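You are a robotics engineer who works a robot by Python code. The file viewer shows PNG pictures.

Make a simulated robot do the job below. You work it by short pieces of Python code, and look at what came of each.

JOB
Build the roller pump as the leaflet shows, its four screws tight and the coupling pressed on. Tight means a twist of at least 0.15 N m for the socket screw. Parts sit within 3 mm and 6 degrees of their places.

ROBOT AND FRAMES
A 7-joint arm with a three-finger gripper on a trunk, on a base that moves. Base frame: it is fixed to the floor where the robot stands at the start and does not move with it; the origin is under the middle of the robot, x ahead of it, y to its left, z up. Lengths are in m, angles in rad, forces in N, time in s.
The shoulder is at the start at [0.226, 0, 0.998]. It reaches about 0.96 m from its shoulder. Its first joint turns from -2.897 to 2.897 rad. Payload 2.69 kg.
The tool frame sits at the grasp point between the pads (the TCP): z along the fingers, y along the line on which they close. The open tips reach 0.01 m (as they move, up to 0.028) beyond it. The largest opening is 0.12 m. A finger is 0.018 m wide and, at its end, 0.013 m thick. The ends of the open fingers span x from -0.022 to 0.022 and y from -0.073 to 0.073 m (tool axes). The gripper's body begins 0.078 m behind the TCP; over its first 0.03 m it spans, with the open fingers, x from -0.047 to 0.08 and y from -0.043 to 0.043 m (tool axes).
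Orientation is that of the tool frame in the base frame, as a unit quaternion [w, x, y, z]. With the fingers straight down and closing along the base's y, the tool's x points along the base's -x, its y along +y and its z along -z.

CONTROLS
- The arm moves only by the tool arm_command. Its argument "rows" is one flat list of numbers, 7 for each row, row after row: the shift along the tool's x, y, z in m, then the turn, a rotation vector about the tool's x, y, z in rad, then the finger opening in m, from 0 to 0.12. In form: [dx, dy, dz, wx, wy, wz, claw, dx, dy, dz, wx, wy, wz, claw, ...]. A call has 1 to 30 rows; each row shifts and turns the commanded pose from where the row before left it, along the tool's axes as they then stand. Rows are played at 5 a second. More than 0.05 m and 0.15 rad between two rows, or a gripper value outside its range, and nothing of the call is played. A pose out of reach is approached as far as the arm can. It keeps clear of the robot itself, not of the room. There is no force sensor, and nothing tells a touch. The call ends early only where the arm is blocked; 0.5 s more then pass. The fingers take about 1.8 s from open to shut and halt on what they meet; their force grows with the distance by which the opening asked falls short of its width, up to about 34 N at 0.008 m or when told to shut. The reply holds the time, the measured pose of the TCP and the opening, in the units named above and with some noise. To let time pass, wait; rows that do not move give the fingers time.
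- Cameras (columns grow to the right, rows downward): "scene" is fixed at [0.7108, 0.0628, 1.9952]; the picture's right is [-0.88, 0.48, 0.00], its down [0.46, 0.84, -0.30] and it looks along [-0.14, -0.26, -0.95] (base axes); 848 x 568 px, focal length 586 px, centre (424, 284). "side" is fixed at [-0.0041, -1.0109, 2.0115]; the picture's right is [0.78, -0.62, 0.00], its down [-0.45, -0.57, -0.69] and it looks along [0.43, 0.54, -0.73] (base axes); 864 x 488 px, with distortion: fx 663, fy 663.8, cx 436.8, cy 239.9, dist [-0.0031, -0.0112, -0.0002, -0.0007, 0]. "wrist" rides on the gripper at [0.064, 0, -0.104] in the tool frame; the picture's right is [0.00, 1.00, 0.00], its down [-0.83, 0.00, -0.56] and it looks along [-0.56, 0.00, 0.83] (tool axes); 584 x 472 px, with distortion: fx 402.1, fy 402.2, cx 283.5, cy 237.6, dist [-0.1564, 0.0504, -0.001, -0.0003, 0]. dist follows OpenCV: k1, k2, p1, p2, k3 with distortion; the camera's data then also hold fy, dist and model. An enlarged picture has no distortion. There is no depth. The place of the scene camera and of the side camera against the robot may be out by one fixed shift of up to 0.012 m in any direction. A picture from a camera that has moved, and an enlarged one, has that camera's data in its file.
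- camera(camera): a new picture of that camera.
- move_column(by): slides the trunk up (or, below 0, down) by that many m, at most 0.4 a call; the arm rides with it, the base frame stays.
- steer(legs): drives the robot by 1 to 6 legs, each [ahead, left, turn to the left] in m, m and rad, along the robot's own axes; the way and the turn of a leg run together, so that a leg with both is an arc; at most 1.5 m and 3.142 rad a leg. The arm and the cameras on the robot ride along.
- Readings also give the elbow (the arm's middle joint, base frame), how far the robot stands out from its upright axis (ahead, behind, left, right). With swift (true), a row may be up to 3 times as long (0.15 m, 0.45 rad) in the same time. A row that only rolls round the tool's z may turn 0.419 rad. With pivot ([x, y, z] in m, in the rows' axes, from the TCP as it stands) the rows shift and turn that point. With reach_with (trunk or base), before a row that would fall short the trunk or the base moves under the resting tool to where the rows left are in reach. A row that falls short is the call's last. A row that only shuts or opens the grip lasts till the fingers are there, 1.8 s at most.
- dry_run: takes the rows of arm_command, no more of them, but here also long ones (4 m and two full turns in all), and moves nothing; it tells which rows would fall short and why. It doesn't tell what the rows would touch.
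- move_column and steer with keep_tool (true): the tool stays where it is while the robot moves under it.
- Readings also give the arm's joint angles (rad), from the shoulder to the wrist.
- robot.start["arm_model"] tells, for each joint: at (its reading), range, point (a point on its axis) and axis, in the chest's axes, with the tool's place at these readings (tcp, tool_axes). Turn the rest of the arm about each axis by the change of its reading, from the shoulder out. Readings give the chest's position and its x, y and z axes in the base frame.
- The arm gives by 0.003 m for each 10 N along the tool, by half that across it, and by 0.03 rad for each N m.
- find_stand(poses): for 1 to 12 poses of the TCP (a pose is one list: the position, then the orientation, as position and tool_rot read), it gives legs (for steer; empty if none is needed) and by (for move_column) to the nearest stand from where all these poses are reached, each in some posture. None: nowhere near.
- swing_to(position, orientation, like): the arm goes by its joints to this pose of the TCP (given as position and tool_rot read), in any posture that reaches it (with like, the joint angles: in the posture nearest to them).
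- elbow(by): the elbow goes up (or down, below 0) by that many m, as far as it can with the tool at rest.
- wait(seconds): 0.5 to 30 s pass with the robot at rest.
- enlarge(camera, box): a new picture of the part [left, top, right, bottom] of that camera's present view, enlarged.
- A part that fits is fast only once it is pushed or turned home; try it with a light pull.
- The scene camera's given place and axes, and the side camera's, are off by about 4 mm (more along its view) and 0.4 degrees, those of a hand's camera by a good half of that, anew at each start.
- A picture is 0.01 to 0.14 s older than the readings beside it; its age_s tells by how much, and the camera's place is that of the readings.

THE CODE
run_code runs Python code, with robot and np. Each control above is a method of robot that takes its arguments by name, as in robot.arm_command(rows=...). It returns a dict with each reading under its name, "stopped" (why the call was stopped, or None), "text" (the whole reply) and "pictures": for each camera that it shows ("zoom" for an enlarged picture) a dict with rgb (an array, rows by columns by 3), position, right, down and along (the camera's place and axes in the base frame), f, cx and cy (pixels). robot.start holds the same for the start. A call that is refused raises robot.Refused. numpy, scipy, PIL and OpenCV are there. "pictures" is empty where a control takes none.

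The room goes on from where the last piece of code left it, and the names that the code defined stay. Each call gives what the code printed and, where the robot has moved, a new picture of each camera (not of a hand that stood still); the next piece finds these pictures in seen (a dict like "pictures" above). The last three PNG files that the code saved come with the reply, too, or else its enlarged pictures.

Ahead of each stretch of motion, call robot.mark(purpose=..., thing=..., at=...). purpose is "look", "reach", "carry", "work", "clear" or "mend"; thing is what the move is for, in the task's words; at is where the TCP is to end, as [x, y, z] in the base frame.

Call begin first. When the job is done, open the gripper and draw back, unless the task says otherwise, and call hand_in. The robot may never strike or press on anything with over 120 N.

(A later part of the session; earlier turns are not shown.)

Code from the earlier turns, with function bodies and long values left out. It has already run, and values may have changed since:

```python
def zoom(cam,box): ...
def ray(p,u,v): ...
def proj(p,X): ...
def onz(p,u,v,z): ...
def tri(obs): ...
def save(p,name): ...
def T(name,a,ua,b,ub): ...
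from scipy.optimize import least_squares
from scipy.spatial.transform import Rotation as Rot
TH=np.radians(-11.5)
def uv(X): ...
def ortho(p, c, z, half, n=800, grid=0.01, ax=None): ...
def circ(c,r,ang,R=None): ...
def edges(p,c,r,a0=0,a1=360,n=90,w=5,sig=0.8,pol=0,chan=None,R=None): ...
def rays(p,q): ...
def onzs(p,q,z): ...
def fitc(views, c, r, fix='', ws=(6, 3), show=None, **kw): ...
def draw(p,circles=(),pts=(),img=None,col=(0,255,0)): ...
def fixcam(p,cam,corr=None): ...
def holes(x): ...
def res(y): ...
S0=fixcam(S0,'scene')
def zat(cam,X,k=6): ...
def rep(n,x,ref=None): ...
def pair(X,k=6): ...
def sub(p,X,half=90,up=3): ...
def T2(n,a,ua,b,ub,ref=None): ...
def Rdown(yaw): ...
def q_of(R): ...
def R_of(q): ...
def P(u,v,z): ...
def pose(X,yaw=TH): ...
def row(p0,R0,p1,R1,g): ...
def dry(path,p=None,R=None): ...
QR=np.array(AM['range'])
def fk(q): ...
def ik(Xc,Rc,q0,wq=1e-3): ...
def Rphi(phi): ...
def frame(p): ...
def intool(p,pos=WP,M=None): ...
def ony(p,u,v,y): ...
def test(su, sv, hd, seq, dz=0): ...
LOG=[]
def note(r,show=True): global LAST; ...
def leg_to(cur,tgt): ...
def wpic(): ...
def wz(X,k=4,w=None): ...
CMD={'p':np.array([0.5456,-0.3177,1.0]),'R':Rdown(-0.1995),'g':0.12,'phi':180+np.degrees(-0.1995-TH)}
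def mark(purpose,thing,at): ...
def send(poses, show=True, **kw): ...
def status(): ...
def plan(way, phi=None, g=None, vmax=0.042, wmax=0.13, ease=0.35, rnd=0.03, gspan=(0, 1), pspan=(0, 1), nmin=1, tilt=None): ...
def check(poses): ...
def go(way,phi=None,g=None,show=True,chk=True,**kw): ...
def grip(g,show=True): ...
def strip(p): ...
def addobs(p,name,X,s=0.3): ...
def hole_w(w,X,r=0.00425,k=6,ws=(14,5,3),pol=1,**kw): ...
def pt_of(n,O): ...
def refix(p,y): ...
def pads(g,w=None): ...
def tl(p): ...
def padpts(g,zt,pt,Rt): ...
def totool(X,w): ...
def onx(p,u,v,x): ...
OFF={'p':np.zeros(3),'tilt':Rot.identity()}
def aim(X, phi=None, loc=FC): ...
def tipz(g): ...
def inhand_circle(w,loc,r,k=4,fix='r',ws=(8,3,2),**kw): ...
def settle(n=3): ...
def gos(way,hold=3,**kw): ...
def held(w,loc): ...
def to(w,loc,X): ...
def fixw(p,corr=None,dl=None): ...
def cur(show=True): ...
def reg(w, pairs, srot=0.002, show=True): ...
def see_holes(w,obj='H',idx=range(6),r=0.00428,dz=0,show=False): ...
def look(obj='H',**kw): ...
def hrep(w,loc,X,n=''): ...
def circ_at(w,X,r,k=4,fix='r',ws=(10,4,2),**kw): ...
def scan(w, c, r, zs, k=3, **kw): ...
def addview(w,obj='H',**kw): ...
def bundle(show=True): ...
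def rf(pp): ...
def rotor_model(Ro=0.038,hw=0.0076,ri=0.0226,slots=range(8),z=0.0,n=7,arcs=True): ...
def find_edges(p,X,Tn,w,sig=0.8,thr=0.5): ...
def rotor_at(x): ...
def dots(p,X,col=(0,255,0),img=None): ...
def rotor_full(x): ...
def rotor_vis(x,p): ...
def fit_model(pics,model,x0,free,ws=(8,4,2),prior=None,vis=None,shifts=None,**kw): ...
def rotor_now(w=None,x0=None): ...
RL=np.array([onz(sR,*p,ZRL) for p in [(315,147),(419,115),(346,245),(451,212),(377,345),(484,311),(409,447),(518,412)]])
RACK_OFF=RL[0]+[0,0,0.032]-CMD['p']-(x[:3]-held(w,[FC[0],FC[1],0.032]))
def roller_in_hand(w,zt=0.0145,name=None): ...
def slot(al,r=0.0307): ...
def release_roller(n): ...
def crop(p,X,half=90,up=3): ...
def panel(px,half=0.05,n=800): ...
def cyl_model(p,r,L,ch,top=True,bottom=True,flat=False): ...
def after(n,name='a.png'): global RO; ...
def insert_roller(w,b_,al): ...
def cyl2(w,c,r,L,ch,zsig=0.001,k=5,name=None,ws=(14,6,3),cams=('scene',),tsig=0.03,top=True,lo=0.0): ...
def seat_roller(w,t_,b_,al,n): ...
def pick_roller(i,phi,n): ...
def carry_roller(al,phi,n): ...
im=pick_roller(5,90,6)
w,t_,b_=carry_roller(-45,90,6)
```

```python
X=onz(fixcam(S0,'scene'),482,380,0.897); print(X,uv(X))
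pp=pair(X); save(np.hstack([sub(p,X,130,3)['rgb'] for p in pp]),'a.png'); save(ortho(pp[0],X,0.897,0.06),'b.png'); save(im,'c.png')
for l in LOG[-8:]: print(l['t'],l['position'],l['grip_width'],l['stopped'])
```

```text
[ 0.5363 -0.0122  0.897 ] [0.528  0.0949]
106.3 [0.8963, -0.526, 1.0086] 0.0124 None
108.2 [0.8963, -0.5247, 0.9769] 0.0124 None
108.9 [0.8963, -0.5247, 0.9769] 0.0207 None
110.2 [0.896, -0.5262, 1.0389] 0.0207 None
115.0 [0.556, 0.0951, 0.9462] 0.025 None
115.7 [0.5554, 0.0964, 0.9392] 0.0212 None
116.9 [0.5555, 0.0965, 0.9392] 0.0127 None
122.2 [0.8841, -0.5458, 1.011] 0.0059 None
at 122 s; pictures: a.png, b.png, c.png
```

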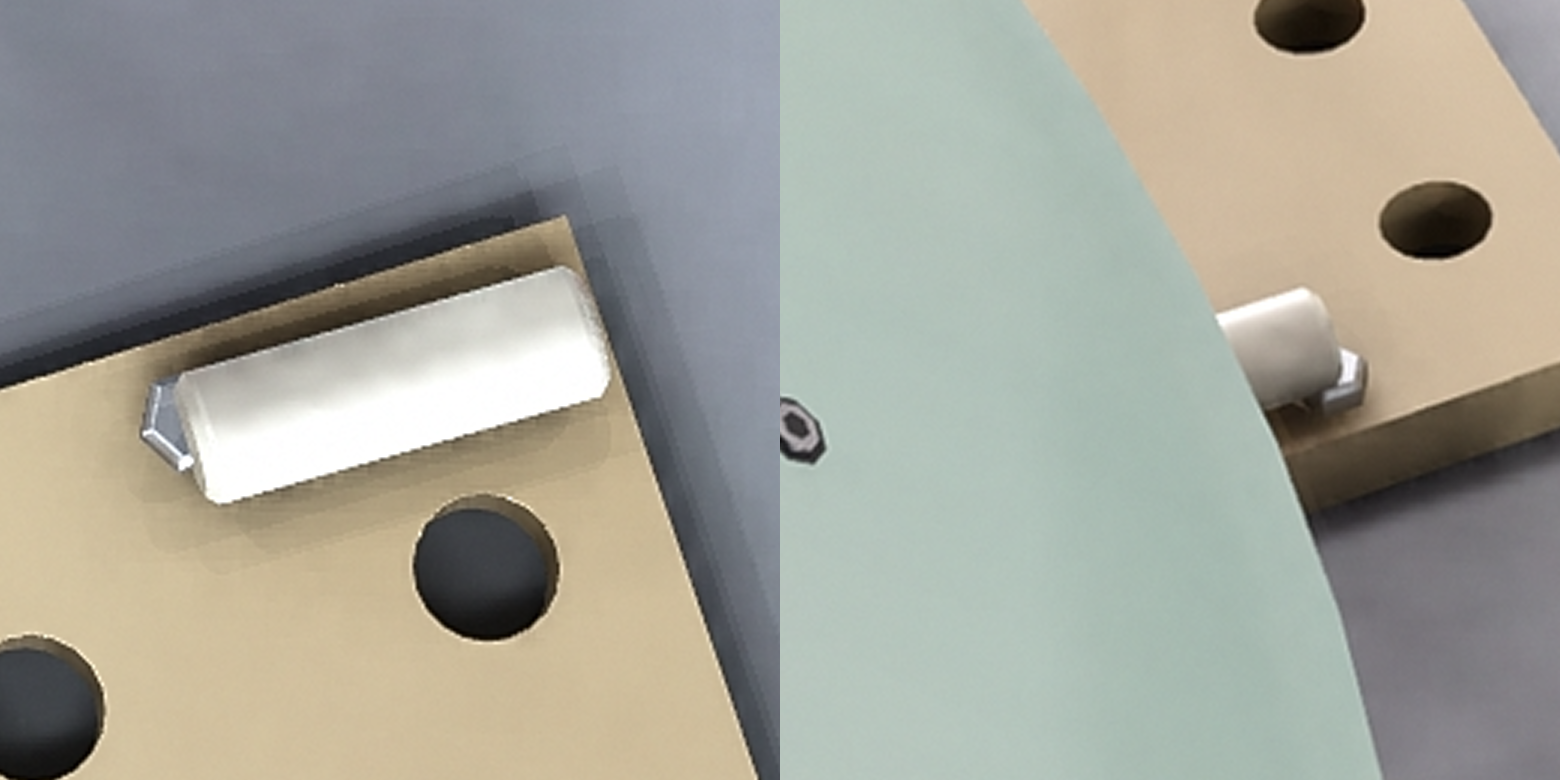

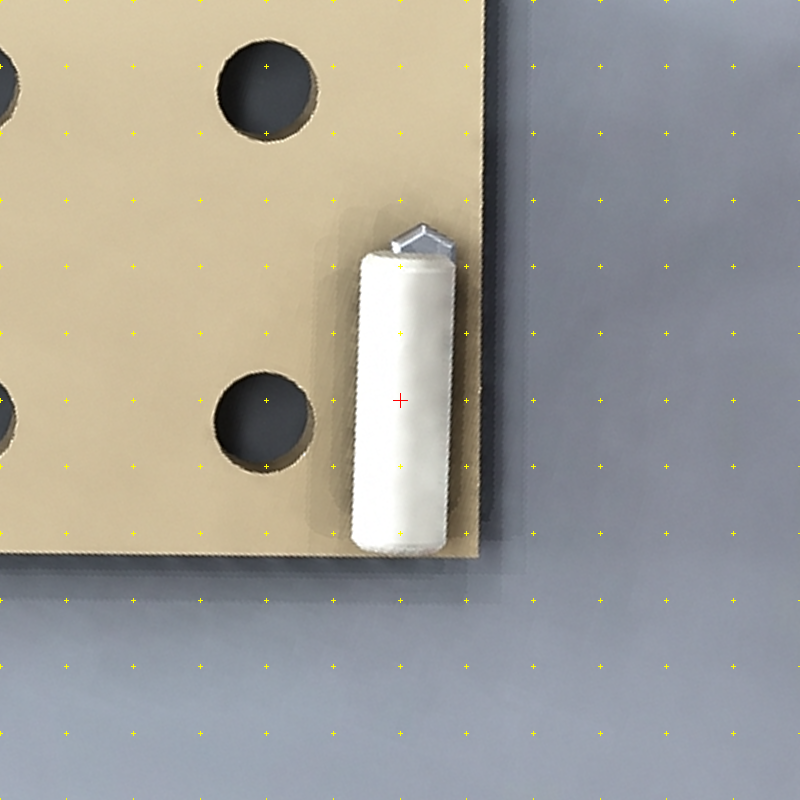

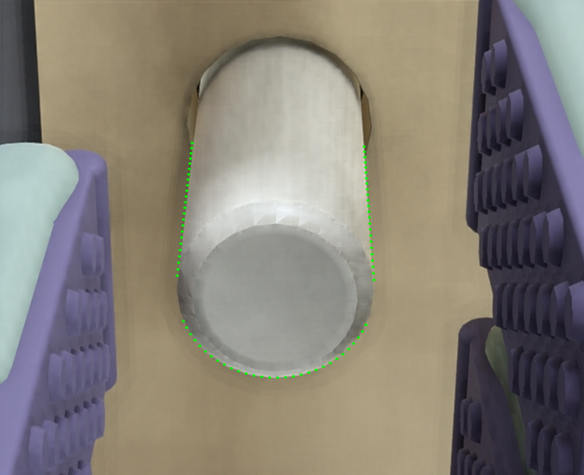

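```python
ps,pd=pp
KH_={}
for i in (0,1,2):
    c=np.r_[RL[i][:2],0.890]; x=fitc([ps,pd] if i!=1 else [ps],c,0.0077,fix='' if i!=1 else 'z',ws=(4,2)); rep('rack hole %d'%i,x,c); KH_[i]=x
ZP=np.mean([KH_[0][2],KH_[2][2]])
def cylg(p,r,L,ch,ends=(1,1)):
    # x: centre, heading, elevation
    def m(x):
        ax=np.array([np.cos(x[4])*np.cos(x[3]),np.cos(x[4])*np.sin(x[3]),np.sin(x[4])]); return cyl_out(p,x[:3],ax,r,L,ch,ends)
    return m
def cyl_out(p,c,ax,r,L,ch,ends=(1,1)):
    d=p['position']-c; h=d@ax; d=d-ax*h; D=np.linalg.norm(d); e1=d/D; e2=np.cross(ax,e1); a=np.arccos(r/D); X=[];Tn=[]
    for sg in (1,-1):
        for s in np.linspace(-L/2+ch+0.0005,L/2-ch-0.0005,24): X.append(c+ax*s+r*(np.cos(a)*e1+sg*np.sin(a)*e2)); Tn.append(ax)
    for sg,on in zip((-1,1),ends):
        if not on: continue
        hh=sg*h-L/2; el=np.degrees(np.arctan2(abs(hh),D)); cc,rr=(c+ax*sg*(L/2-ch),r) if el>45 else (c+ax*sg*L/2,r-ch)
        for t in np.linspace(-0.9,0.9,16)+(np.pi if hh>0 else 0): X.append(cc+rr*(np.cos(t)*e1+np.sin(t)*e2)); Tn.append(-np.sin(t)*e1+np.cos(t)*e2)
    return np.array(X),np.array(Tn)
m=cylg(ps,0.007,0.044,0.0014); xl=fit_model([ps],m,np.r_[P(0.5277,0.0944,ZP+0.009),TH-0.03,0.095],[0,1,3],ws=(5,3,2)); print(xl,uv(xl[:3]),np.degrees(xl[3]-TH),fit_model.err,ZP)
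m2=cylg(pd,0.007,0.044,0.0014)
save(np.hstack([dots(sub(p,xl[:3],90,4),mm(xl)[0]) for p,mm in((ps,m),(pd,m2))]),'a.png')
def Rpp(phi,pitch): return Rphi(phi)*Rot.from_rotvec([0,np.radians(pitch),0])
# joint angles along the planned turn
base=np.array(LAST['chest position']); Rc=np.array(LAST['chest axes']).T
def toch(X,R): return Rc.T@(X-base),Rc.T@R.as_matrix()
def sim(path,q=None):
    q=np.array(LAST['joint angles']) if q is None else q; out=[]
    for X,R in path:
        q,e=ik(*toch(X,R),q); pts=fk(q)[2]@Rc.T+base; out.append(q); print(np.round(q,2),round(e,4),'elbow',np.round(np.r_[uv(pts[3]),pts[3][2]],3),'wrist',np.round(np.r_[uv(pts[5]),pts[5][2]],3))
    return q
path=[(P(0.85,-0.25,1.05),Rpp(110,0)),(P(0.7,-0.08,1.03),Rpp(145,-5)),(P(0.52,0.094,0.98),Rpp(178,-13)),(P(0.51,0.094,0.92),Rpp(178,-13)),(P(0.55,0.05,1.02),Rpp(170,-5)),(P(0.68,-0.12,1.06),Rpp(145,15)),(P(0.8,-0.28,1.07),Rpp(115,40)),(P(0.9,-0.37,1.05),Rpp(90,65)),(P(0.927,-0.385,1.0),Rpp(80,82)),(P(0.927,-0.385,0.972),Rpp(80,82))]
sim(path); print(dry(path,CMD['p'],CMD['R']))
```

```text
rack hole 0 [585.11  -2.42 891.33   7.56] err 0.071 ('rel uvz', array([-0.08, -0.66,  1.33]))
rack hole 1 [535.94   8.05 890.     7.59] err 0.04 ('rel uvz', array([-1.2 , -0.89,  0.  ]))
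rack hole 2 [594.55  41.58 891.31   7.57] err 0.01 ('rel uvz', array([-0.3 , -0.41,  1.31]))
[ 0.5362 -0.0124  0.9003 -0.2258  0.095 ] [0.528  0.0947] -1.434606383474418 0.004842632202696859 0.89131849133485
[ 0.58  1.94 -1.19  1.51 -1.2   1.95 -0.84] 0.0 elbow [ 0.666 -0.526  1.141] wrist [ 0.85  -0.25   1.285]
[ 0.23  1.99 -1.19  1.77 -1.14  1.89 -0.86] 0.0 elbow [ 0.694 -0.413  1.156] wrist [ 0.683 -0.068  1.265]
[-0.41  2.   -1.38  1.72 -1.29  1.82 -0.93] 0.0 elbow [ 0.653 -0.21   1.156] wrist [0.467 0.096 1.209]
[-0.42  1.94 -1.46  1.81 -1.36  1.74 -0.86] 0.0 elbow [ 0.661 -0.202  1.13 ] wrist [0.457 0.096 1.149]
[-0.24  1.99 -1.24  1.73 -1.16  1.86 -0.89] 0.0 elbow [ 0.677 -0.261  1.155] wrist [0.53  0.054 1.255]
[ 0.34  1.78 -0.96  1.77 -0.97  1.93 -0.83] 0.0 elbow [ 0.708 -0.46   1.094] wrist [ 0.73  -0.155  1.287]
[ 0.73  1.54 -0.84  1.58 -0.93  1.91 -0.81] 0.0 elbow [ 0.658 -0.592  1.01 ] wrist [ 0.864 -0.417  1.25 ]
[ 0.87  1.3  -0.77  1.43 -0.99  1.67 -0.83] 0.0 elbow [ 0.617 -0.627  0.928] wrist [ 0.9   -0.583  1.149]
[ 0.93  1.03 -0.75  1.52 -1.03  1.45 -0.89] 0.0 elbow [ 0.583 -0.615  0.835] wrist [ 0.887 -0.615  1.033]
[ 0.94  0.98 -0.77  1.52 -1.05  1.46 -0.93] 0.0 elbow [ 0.576 -0.611  0.82 ] wrist [ 0.887 -0.615  1.005]
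every row is in reach
at 122 s; pictures: scene, wrist, side, a.png
```

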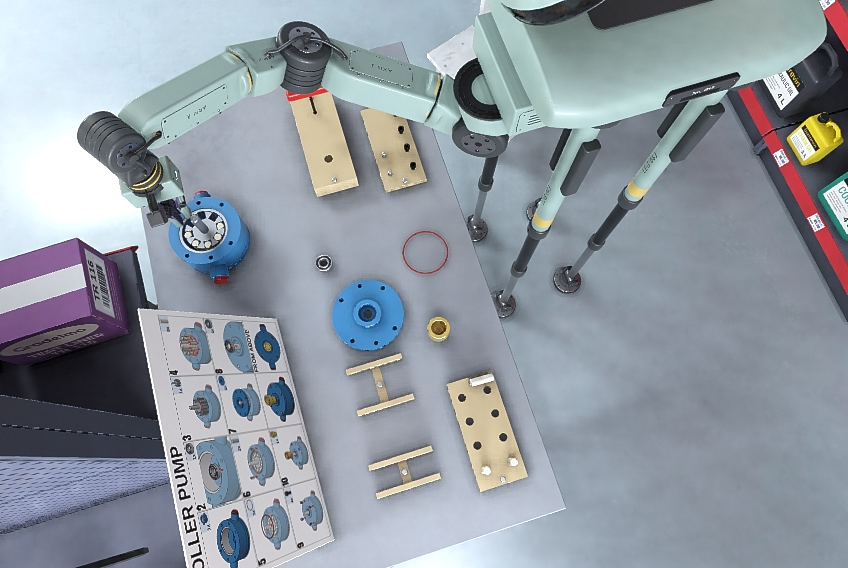

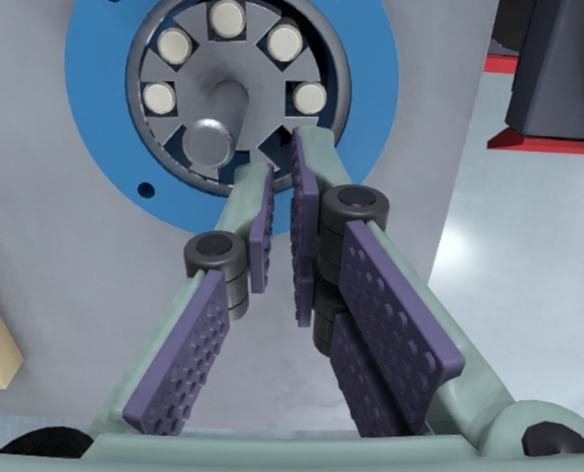

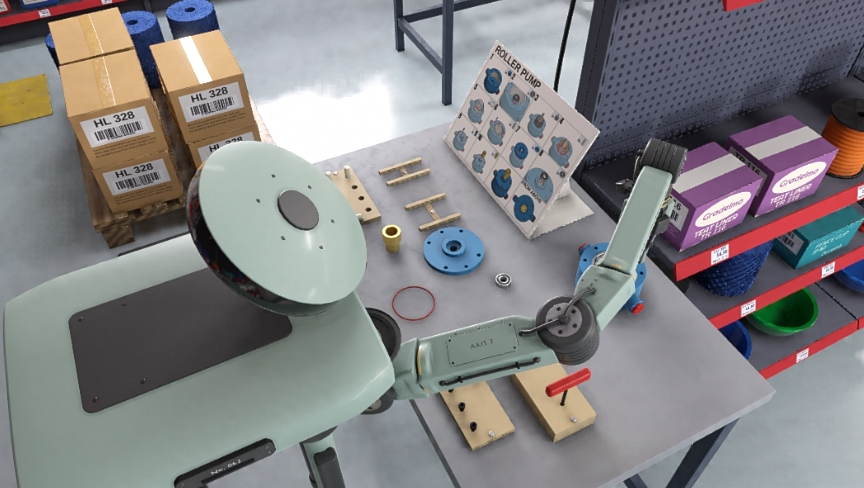

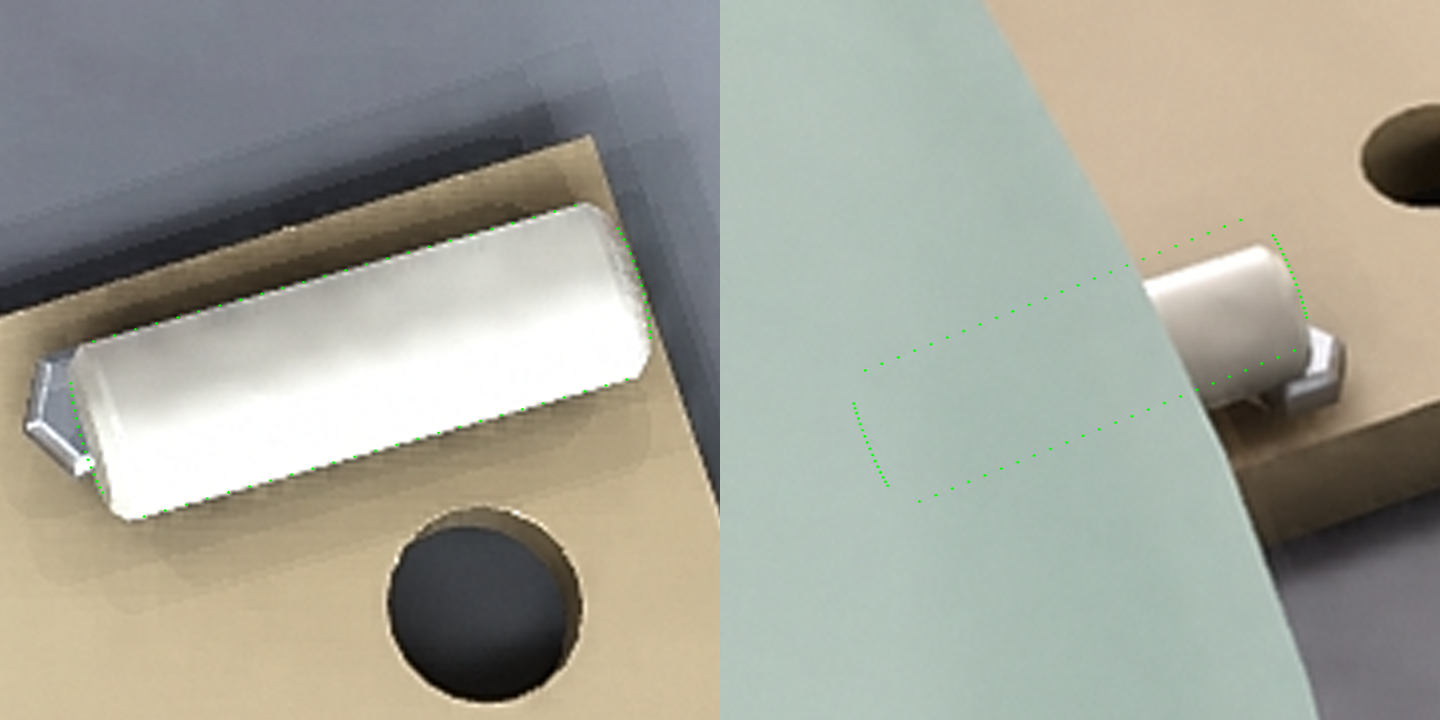

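```python
xl=fit_model([ps],m,np.r_[xl[:2],ZP+0.007,xl[3],0],[0,1,3],ws=(5,3,2)); print(xl,uv(xl[:3]),np.degrees(xl[3]-TH))
save(dots(sub(pd,xl[:3],90,3),m2(xl)[0]),'a.png')
RH=[]
for i in range(6):
    c=np.r_[RL[i][:2],ZP]; RH.append(fitc([zat('scene',c)],c,0.0076,fix='z',ws=(5,2))[:3])
print(uv(np.array(RH)))
axl=np.array([np.cos(xl[3]),np.sin(xl[3]),0]); PH=180+np.degrees(xl[3]-TH); GAM=6.0
Rg=Rpp(PH,-GAM); near=xl[:3]-axl*0.022
LOCN=np.array([0.0105,-0.0001,0.028-0.0057])   # where the roller's near end is to sit in the tool
TG=near-Rg.apply(LOCN); print(uv(TG),TG[2])
def tiltof(phi,pitch): return Rpp(phi,pitch)*Rphi(phi).inv()
mark('mend','roller 6',TG)
pre=TG+[0,0,0.016]-np.array([-0.0003,0.0005,-0.0005])
w=gos([[*CMD['p'][:2],1.06],P(0.80,-0.19,1.05),[*pre[:2],1.0],pre],phi=PH,g=0.028,tilt=tiltof(PH,-GAM),rnd=[0.012,0.15,0.045],pspan=(0.1,0.9),hold=3,show=True)
```

```text
[ 0.5358 -0.0126  0.8983 -0.2355  0.    ] [0.5276 0.0945] -1.9929940963641155
[[0.5738 0.1143]
 [0.5238 0.1148]
 [0.5743 0.1593]
 [0.5242 0.1599]
 [0.5747 0.2043]
 [0.5247 0.2049]]
[0.5137 0.0951] 0.9215938784658728
t 127.1 uvz [0.5151 0.0941 0.9381] err uvz mm [ 1.  -0.6  0. ] rot mrad [-1.6 -0.2 -1.4] g 0.0273 elbow [ 0.667 -0.222  1.136] q [-0.377, 1.944, -1.422, 1.761, -1.26, 1.7, -0.934] trunk 0.038 None
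cam-cmd uvz mm [-0.33  1.66 -0.61] rot mrad [-0.4 -5.6  4. ] pt uvz [0.5138 0.0963 0.9375]
at 127 s; pictures: scene, wrist, side, a.png
```

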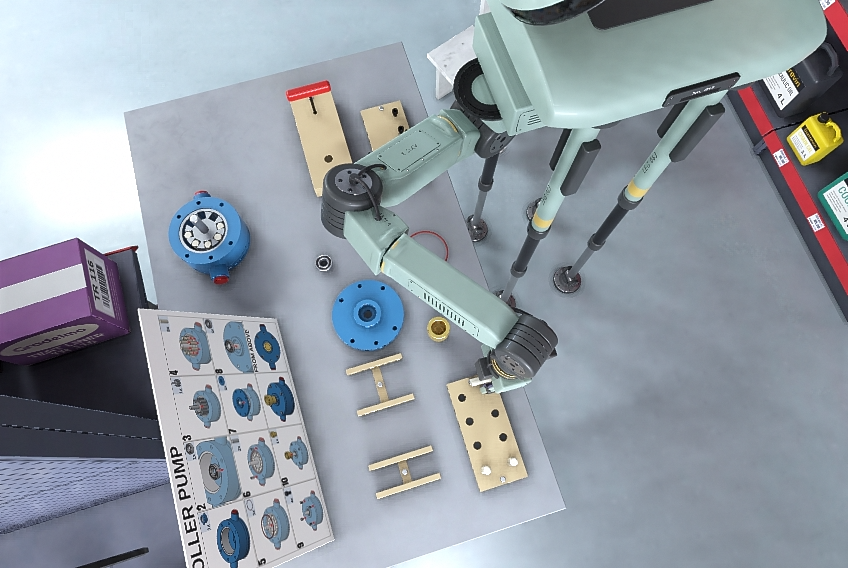

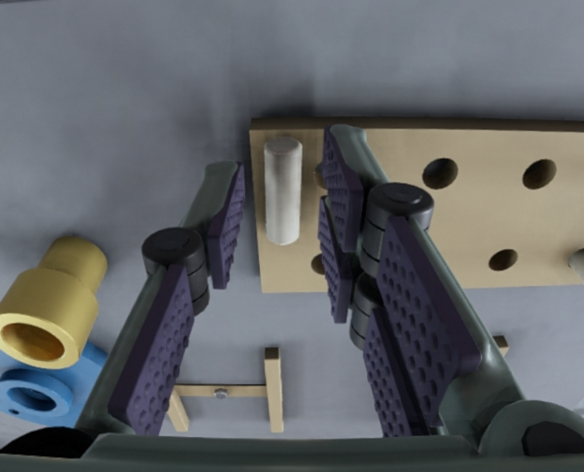

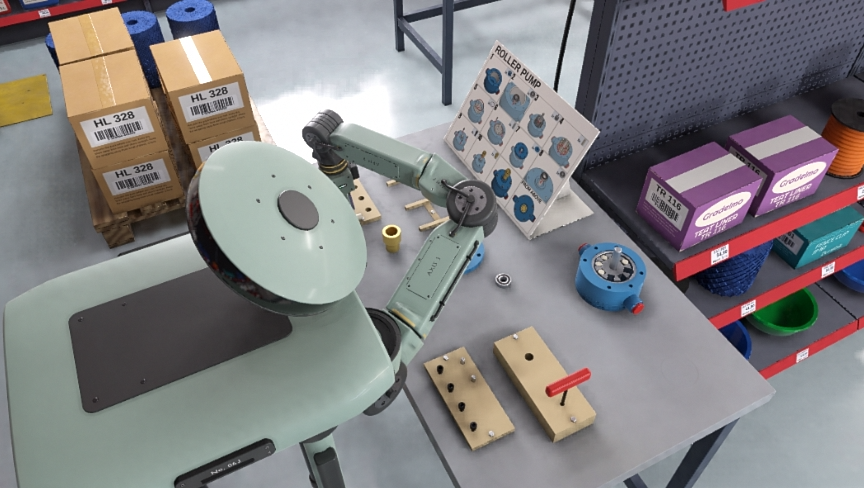

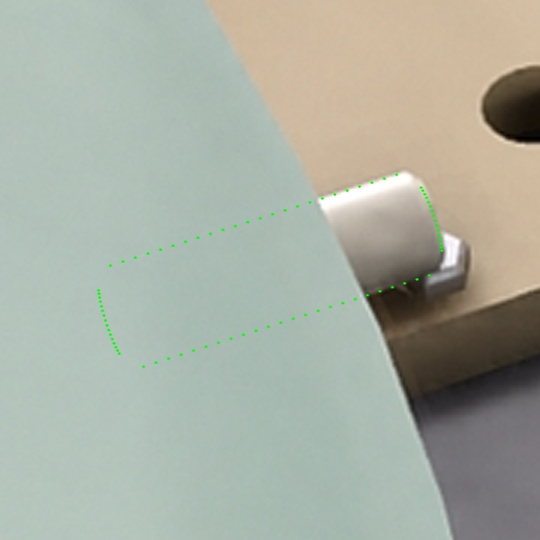

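```python
def see_pts(w,pts,r,show=True,tol=0.0003,pol=1,emax=0.08,**kw):
    out=[]
    for X in pts:
        try:
            z=wz(X,5,w); pxmm=z['f']/np.linalg.norm(X-z['position'])/1000
            x=fitc([z],X,r,fix='zr',ws=(3*pxmm,1.2*pxmm),pol=pol,n=72,sig=1.2,**kw); x=fitc([z],x[:3],r,fix='z',ws=(0.6*pxmm,0.25*pxmm),pol=pol,n=72,sig=1.2,**kw)
        except Exception as e: continue
        good=fitc.err<emax and abs(x[3]-r)<tol and len(fitc.E[0])>45
        if show: print(np.round(1000*uv(x[:3]-X),2),'r',round(x[3]*1000,2),'err',round(fitc.err,3),len(fitc.E[0]),good)
        if good: out.append((z,proj(z,x[:3])[0],X))
    return out
o=see_pts(w,[RH[3],RH[4],RH[5]],0.0076); w=reg(w,o)
z=wz(xl[:3],3.5,w); mw=cylg(z,0.007,0.044,0.0014); xw=fit_model([z],mw,xl,[0,1,3],ws=(14,6,3),sig=1.2); print('roller shift',1000*uv(xw[:3]-xl[:3]),np.degrees(xw[3]-xl[3]),fit_model.err)
save(dots(z,mw(xw)[0]),'a.png')
near=xw[:3]-axl*0.022; print(1000*totool(near,w))
```

```text
[0.08 1.43] r 7.69 err 0.027 72 True
[0.4  1.84] r 7.68 err 0.024 72 True
[0.07 1.75] r 7.7 err 0.023 72 True
reg n 3 dt uvz [ 0.36 -1.01 -0.75] dw [-1.1  0.6 -1.3] res mm 0.014 off [ 0.03  0.65 -1.36] tilt [  -5.  -109.7    2.8]
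roller shift [0.174  0.0304] -0.051000974254580125 0.039429953864253894
[12.514  -0.2237 37.2646]
at 127 s; pictures: a.png
```

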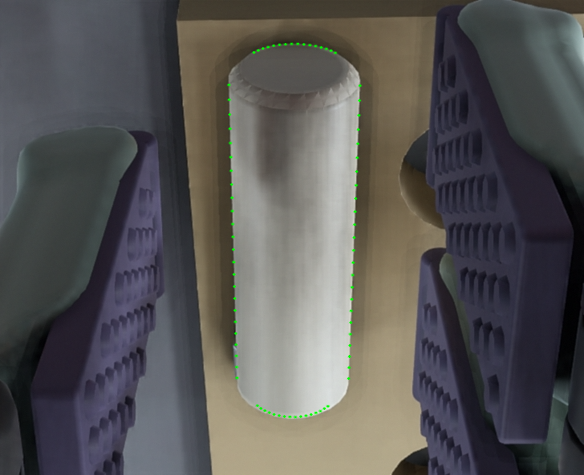

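```python
w=gos([to(w,LOCN,near)],g=0.022,vmax=0.006,hold=2); w=reg(w,see_pts(w,[RH[3],RH[4],RH[5]],0.0076,show=False)); print(1000*totool(near,w))
grip(0.004); 
w=gos([CMD['p']+[0,0,0.02]],vmax=0.008,hold=1,show=True)
c=held(w,LOCN)+axl*0.022; z=wz(c,3.5,w); zs=sub(zat('scene',c),c,90,3)
mw=cylg(z,0.007,0.044,0.0014); xw=fit_model([z],mw,np.r_[c,xl[3],0],[0,1,3],ws=(14,6,3),sig=1.2); print(1000*totool(xw[:3],w),np.degrees(xw[3]-xl[3]),fit_model.err)
save(np.hstack([dots(z,mw(xw)[0])[:472],dots(zs,cylg(zs,0.007,0.044,0.0014)(xw)[0])[:472]]),'a.png')
```

```text
cam-cmd uvz mm [ 0.47  1.29 -0.01] rot mrad [-1.6 -3.   3.9] pt uvz [0.5142 0.0958 0.923 ]
reg n 3 dt uvz [-0.31 -0.75 -0.22] dw [-0.6 -0.9 -0.8] res mm 0.012 off [ 0.16  0.54 -0.23] tilt [  -5.7 -108.6    3.1]
[10.7296  0.0235 23.4228]
t 129.4 uvz [0.5139 0.0958 0.9246] err uvz mm [0.2 1.2 1.6] rot mrad [-1.7 -0.2  0.6] g 0.0139 elbow [ 0.669 -0.216  1.131] q [-0.375, 1.929, -1.442, 1.78, -1.279, 1.681, -0.925] trunk 0.038 None
t 130.5 uvz [0.5146 0.0948 0.9437] err uvz mm [0.9 0.3 0.7] rot mrad [-1.7 -0.2  0.6] g 0.0139 elbow [ 0.666 -0.214  1.136] q [-0.377, 1.951, -1.415, 1.754, -1.253, 1.709, -0.937] trunk 0.038 None
cam-cmd uvz mm [ 1.45  0.38 -0.03] rot mrad [-1.7 -4.   3. ] pt uvz [0.5152 0.0949 0.943 ]
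[-10.7918  -0.4696  24.6263] 0.11879790141972654 0.5133706252834431
at 131 s; pictures: scene, wrist, side, a.png
```

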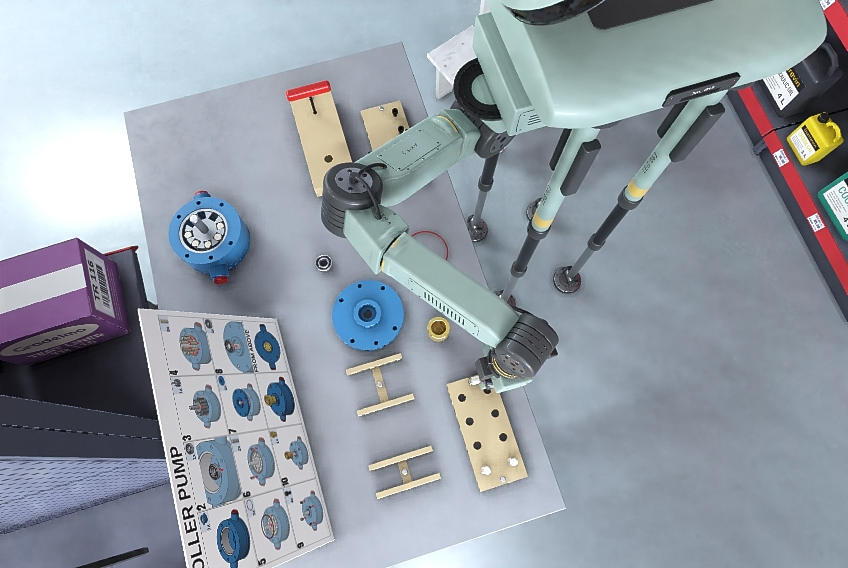

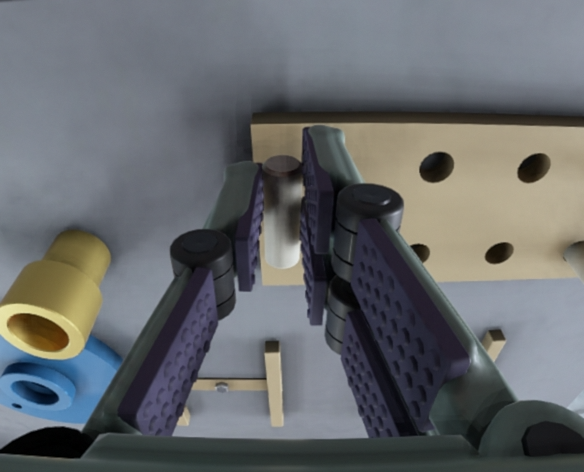

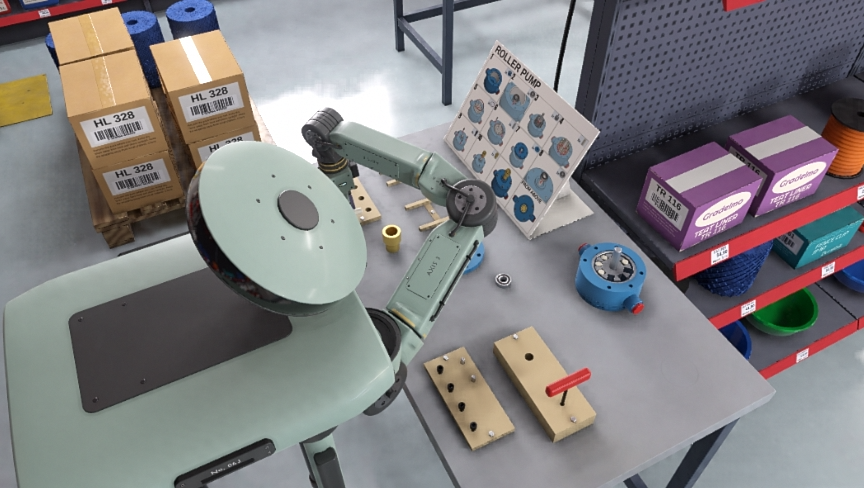

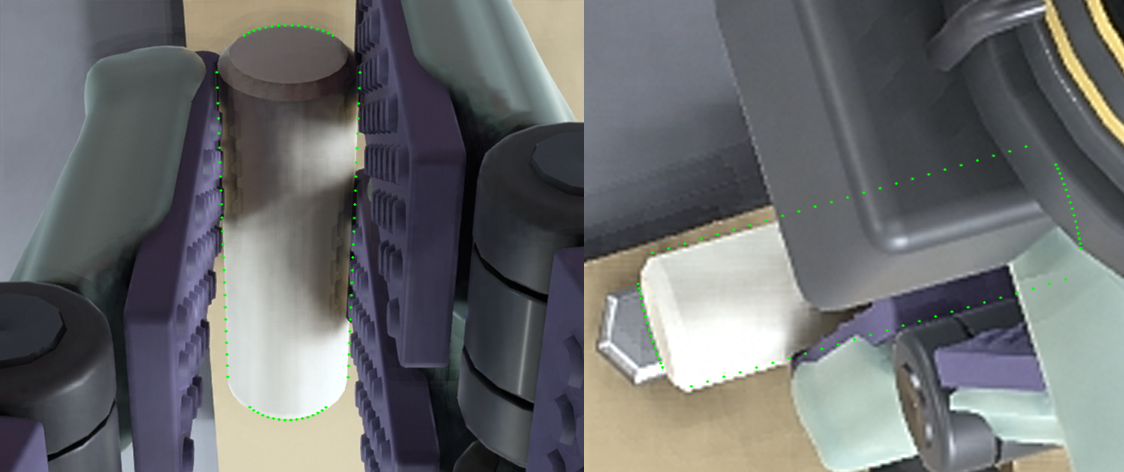

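```python
base=np.array(LAST['chest position']); Rc=np.array(LAST['chest axes']).T
def ikz(X,R,q0,ez):
    Xc,Rm=toch(X,R)
    def f(q):
        p,Rr,pts=fk(q); return np.r_[(p-Xc),0.3*Rot.from_matrix(Rr@Rm.T).as_rotvec(),0.1*(pts[3][2]+base[2]-ez),1e-4*(q-q0)]
    s=least_squares(f,np.clip(q0,QR[:,0]+1e-3,QR[:,1]-1e-3),bounds=(QR[:,0],QR[:,1])); return s.x,np.linalg.norm(s.fun[:6])
def uvz(X): return np.round(np.r_[uv(X),X[2]],3)
def sweep(qa,qb,n=11):
    for s in np.linspace(0,1,n):
        p,Rr,pts=fk(qa+(qb-qa)*s); p=Rc@p+base; Rr=Rc@Rr; pts=pts@Rc.T+base
        print(round(s,2),'tcp',uvz(p),'z',np.round(np.r_[uv(Rr[:,2]),Rr[2,2]],2),'cam',uvz(p+Rr@[0.09,0,-0.11]),'elbow',uvz(pts[3]),'wrist',uvz(pts[5]))
RBOT=np.array([-0.0331,-0.0005,0.028]); Rpl=Rpp(80,90-GAM)
Xpre=slot(-135)+[0,0,0.03]-Rpl.apply(RBOT)-0.02*np.r_[Rpl.apply([0,0,1])[:2],0]
qa,_=ik(*toch(P(0.56,0.05,1.02),CMD['R']),np.array(LAST['joint angles']))
qb,e=ikz(Xpre,Rpl,np.array([0.9,2.0,-1.9,1.5,0,1.5,-1.5]),1.16); print(qa,qb,e,uvz(Xpre)); sweep(qa,qb)
sim([(Xpre+[0,0.01,-0.02],Rpl),(slot(-135)+[0,0,-0.009]-Rpl.apply(RBOT),Rpl)],qb)
```

```text
[-0.2185  2.0135 -1.2563  1.7284 -1.1661  1.8339 -1.0555] [ 1.1049  2.0851 -2.0955  1.4972  0.6277  1.2569 -1.9686] 5.942403409863026e-08 [ 0.923 -0.403  1.01 ]
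0.0 tcp [0.56 0.05 1.02] z [ 0.1  -0.   -0.99] cam [0.459 0.054 1.12 ] elbow [ 0.676 -0.27   1.162] wrist [0.535 0.051 1.254]
0.1 tcp [0.59  0.016 0.997] z [-0.08 -0.09 -0.99] cam [0.51  0.034 1.112] elbow [ 0.687 -0.31   1.162] wrist [0.609 0.036 1.231]
0.2 tcp [ 0.616 -0.017  0.982] z [-0.27 -0.1  -0.96] cam [0.561 0.011 1.11 ] elbow [ 0.693 -0.352  1.162] wrist [0.681 0.007 1.207]
0.3 tcp [ 0.641 -0.048  0.975] z [-0.46 -0.04 -0.89] cam [ 0.615 -0.017  1.111] elbow [ 0.693 -0.394  1.161] wrist [ 0.749 -0.037  1.183]
0.4 tcp [ 0.668 -0.076  0.973] z [-0.6   0.09 -0.79] cam [ 0.67  -0.051  1.113] elbow [ 0.687 -0.436  1.161] wrist [ 0.811 -0.096  1.16 ]
0.5 tcp [ 0.701 -0.103  0.977] z [-0.68  0.28 -0.68] cam [ 0.727 -0.096  1.117] elbow [ 0.676 -0.478  1.161] wrist [ 0.862 -0.168  1.136]
0.6 tcp [ 0.741 -0.136  0.984] z [-0.67  0.49 -0.55] cam [ 0.782 -0.152  1.119] elbow [ 0.659 -0.518  1.16 ] wrist [ 0.899 -0.251  1.114]
0.7 tcp [ 0.787 -0.177  0.992] z [-0.57  0.7  -0.43] cam [ 0.831 -0.221  1.12 ] elbow [ 0.637 -0.555  1.16 ] wrist [ 0.922 -0.342  1.092]
0.8 tcp [ 0.837 -0.233  1.   ] z [-0.38  0.87 -0.3 ] cam [ 0.871 -0.303  1.119] elbow [ 0.61 -0.59  1.16] wrist [ 0.927 -0.439  1.072]
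0.9 tcp [ 0.885 -0.308  1.006] z [-0.12  0.97 -0.2 ] cam [ 0.898 -0.398  1.116] elbow [ 0.579 -0.62   1.16 ] wrist [ 0.914 -0.537  1.053]
1.0 tcp [ 0.923 -0.403  1.01 ] z [ 0.17  0.98 -0.1 ] cam [ 0.905 -0.501  1.111] elbow [ 0.543 -0.646  1.16 ] wrist [ 0.882 -0.633  1.035]
[ 1.1   2.06 -2.11  1.53  0.62  1.22 -2.01] 0.0 elbow [ 0.546 -0.648  1.152] wrist [ 0.88  -0.624  1.015]
[ 1.07  2.03 -2.12  1.53  0.61  1.19 -2.03] 0.0 elbow [ 0.556 -0.648  1.141] wrist [ 0.886 -0.614  0.996]
at 131 s; pictures: none, as the robot has not moved
```

```python
Xpre2=Xpre+[0,0,0.04]
qb,e=ikz(Xpre2,Rpl,qb,1.175); print(qb,e)
mark('mend','roller 6',slot(-135)+[0,0,-0.009]-Rpl.apply(RBOT))
go([CMD['p']+[0,0,0.05],P(0.56,0.05,1.06)],vmax=0.03,rnd=0.04)
qa=np.array(LAST['joint angles']); sweep(qa,qb,6)
r=note(robot.swing_to(position=[float(x) for x in Xpre2],orientation=q_of(Rpl),like=[float(x) for x in qb]),False)
CMD.update(p=Xpre2.copy(),R=Rpl,phi=80); status(); w=cur()
```

```text
[ 1.1255  2.1275 -2.039   1.4791  0.6303  1.2721 -1.8945] 6.570920613300215e-09
t 132.4 uvz [0.5593 0.0506 1.0615] err uvz mm [-0.7  0.6  1.5] rot mrad [-1.8  1.8 -1.4] g 0.0139 elbow [ 0.665 -0.268  1.182] q [-0.234, 2.07, -1.22, 1.642, -1.124, 1.892, -1.091] trunk 0.038 None
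0.0 tcp [0.561 0.05  1.061] z [ 0.11 -0.   -0.99] cam [0.46  0.053 1.161] elbow [ 0.665 -0.268  1.181] wrist [0.536 0.051 1.295]
0.2 tcp [ 0.62  -0.013  1.023] z [-0.26 -0.08 -0.96] cam [0.563 0.013 1.15 ] elbow [ 0.682 -0.349  1.18 ] wrist [0.681 0.006 1.249]
0.4 tcp [ 0.675 -0.071  1.012] z [-0.58  0.11 -0.81] cam [ 0.673 -0.05   1.152] elbow [ 0.678 -0.433  1.179] wrist [ 0.811 -0.097  1.202]
0.6 tcp [ 0.748 -0.134  1.021] z [-0.64  0.5  -0.58] cam [ 0.783 -0.151  1.158] elbow [ 0.651 -0.514  1.177] wrist [ 0.9   -0.252  1.157]
0.8 tcp [ 0.841 -0.234  1.038] z [-0.36  0.87 -0.32] cam [ 0.872 -0.303  1.159] elbow [ 0.602 -0.586  1.176] wrist [ 0.927 -0.44   1.114]
1.0 tcp [ 0.923 -0.403  1.05 ] z [ 0.17  0.98 -0.1 ] cam [ 0.905 -0.501  1.151] elbow [ 0.535 -0.642  1.175] wrist [ 0.882 -0.633  1.075]
t 135.9 uvz [ 0.9239 -0.4041  1.0496] err uvz mm [ 1.1 -1.2 -0.8] rot mrad [-0.1 -2.8 -4.1] g 0.0139 elbow [ 0.529 -0.656  1.153] q [1.166, 2.051, -1.927, 1.48, 0.517, 1.225, -1.822] trunk 0.038 None
cam-cmd uvz mm [-0.06 -0.74 -1.37] rot mrad [-2.8 -6.3 -2.9] pt uvz [ 0.9227 -0.4036  1.049 ]
at 136 s; pictures: scene, wrist, side
```

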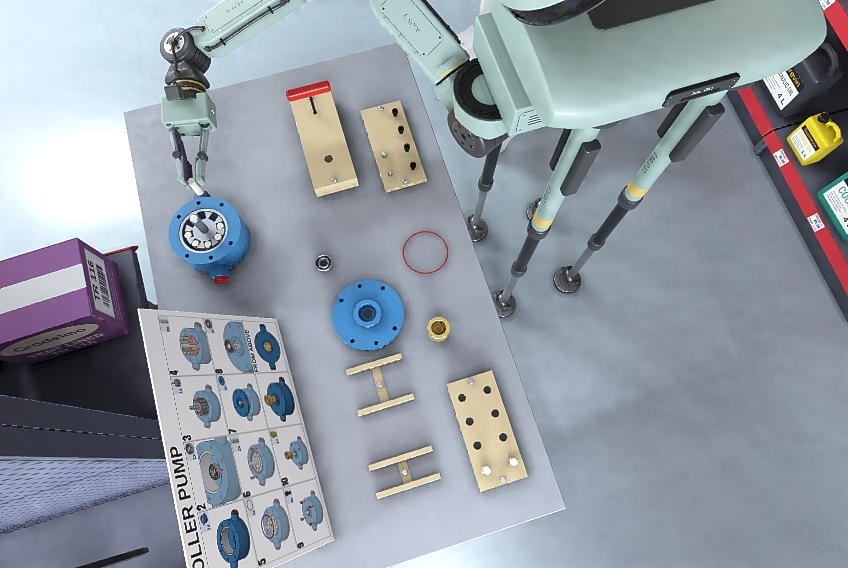

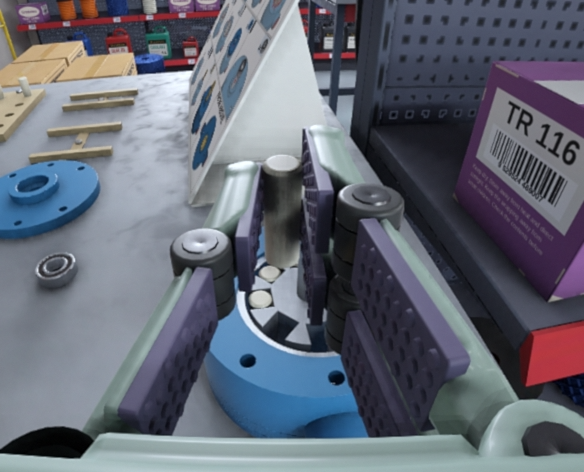

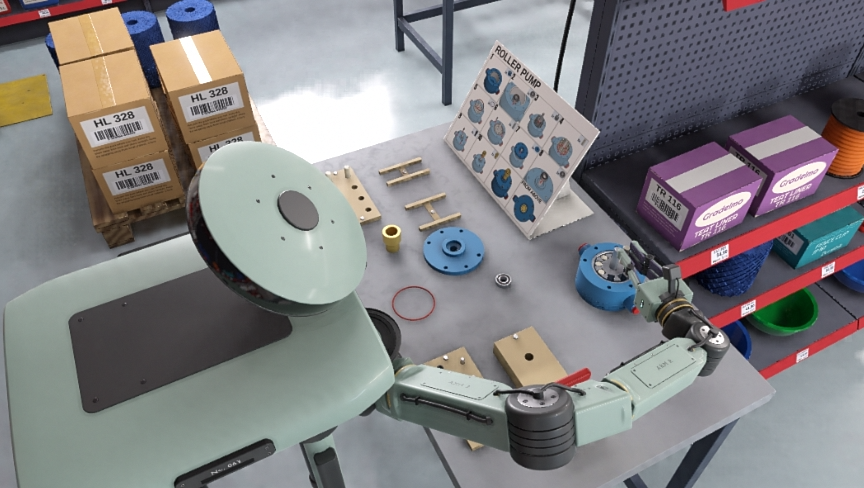

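```python
def cyl3(w,c,r,L,ch,cams=('scene','side'),name=None,k=3.5,ws=(16,8,4,2.5),ends=(1,1),wts=None):
    # c: centre of an upright cylinder
    ps=[wz(c,k,w)]+[sub(zat(cn,c),c,80,3) for cn in cams]; x=np.r_[c,0,0]
    mm=lambda p,x: cyl_out(p,x[:3],Rot.from_rotvec([x[3],x[4],0]).apply([0,0,1]),r,L,ch,ends)
    for w_ in ws:
        E=[find_edges(p,*mm(p,x),w_*(1 if j==0 else 1.5),sig=1.5,thr=0.25) for j,p in enumerate(ps)]
        def res(x):
            return np.r_[np.concatenate([np.sum((proj(p,mm(p,x)[0])-e)*n,1)[ok]*(1 if j==0 else 0.6) for j,(p,(e,n,ok)) in enumerate(zip(ps,E))]),(x[:3]-c)/0.003,x[3:5]/0.05]
        s=least_squares(res,x,loss='cauchy',f_scale=0.8,x_scale=1e-3); x=s.x
    ax=Rot.from_rotvec([x[3],x[4],0]).apply([0,0,1]); t_,b_=totool(x[:3]+ax*L/2,w),totool(x[:3]-ax*L/2,w)
    print('top',np.round(1000*t_,2),'bottom',np.round(1000*b_,2),'axis uv mrad',np.round(1000*uv(ax),1),'med',round(float(np.median(np.abs(s.fun))),2),'n',int((np.abs(s.fun)<1).sum()))
    if name: save(np.hstack([dots(p,mm(p,x)[0])[:472] for p in ps]),name)
    return t_,b_,ax
t_,b_,ax=cyl3(w,held(w,[-0.0112,-0.0005,0.0257]),0.007,0.044,0.0014,name='a.png')
tg=to(w,b_,slot(-135)+[0,0,0.006])
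w=gos([tg+[0,0,0.025],tg],vmax=0.015,rnd=0.015,hold=4,show=True); w=look(show=True)
t_,b_,ax=cyl3(w,held(w,(t_+b_)/2),0.007,0.044,0.0014,name='b.png'); hrep(w,b_,slot(-135))
```

```text
top [10.56 -0.29 23.82] bottom [-33.22  -0.15  28.21] axis uv mrad [-8.8  8.1] med 0.85 n 130
t 138.1 uvz [ 0.9246 -0.382   0.9882] err uvz mm [-1.   0.5  0.3] rot mrad [-1.1 -3.6 -1.3] g 0.0139 elbow [ 0.54  -0.68   1.092] q [1.175, 1.861, -1.841, 1.532, 0.316, 1.101, -1.798] trunk 0.038 None
cam-cmd uvz mm [-1.87  0.53 -0.23] rot mrad [-4.2 -7.7 -0.9] pt uvz [ 0.9238 -0.382   0.9877]
H 0 [-1.64  1.18] r 4.41 err 0.088 27 False
H 1 [-1.05  1.68] r 4.43 err 0.031 58 True
H 2 [-0.3 -0.5] r 4.56 err 0.112 18 False
H 3 [ 1.02 -2.41] r 4.34 err 0.108 40 False
H 4 [-0.38  2.14] r 4.27 err 0.058 72 False
H 5 [-0.44  1.51] r 4.29 err 0.04 72 True
reg n 2 dt uvz [ 1.04 -0.88 -0.91] dw [-0.  -0.9  1. ] res mm 0.006 off [-0.83 -0.34 -1.15] tilt [1439.9 -261.4    6.8]
top [10.68 -0.52 23.53] bottom [-33.1   -0.53  27.9 ] axis uv mrad [-7.4  9.3] med 0.7 n 133
 held - target uvz mm [-1.19  0.14  6.35]
at 138 s; pictures: scene, wrist, side, a.png, b.png
```

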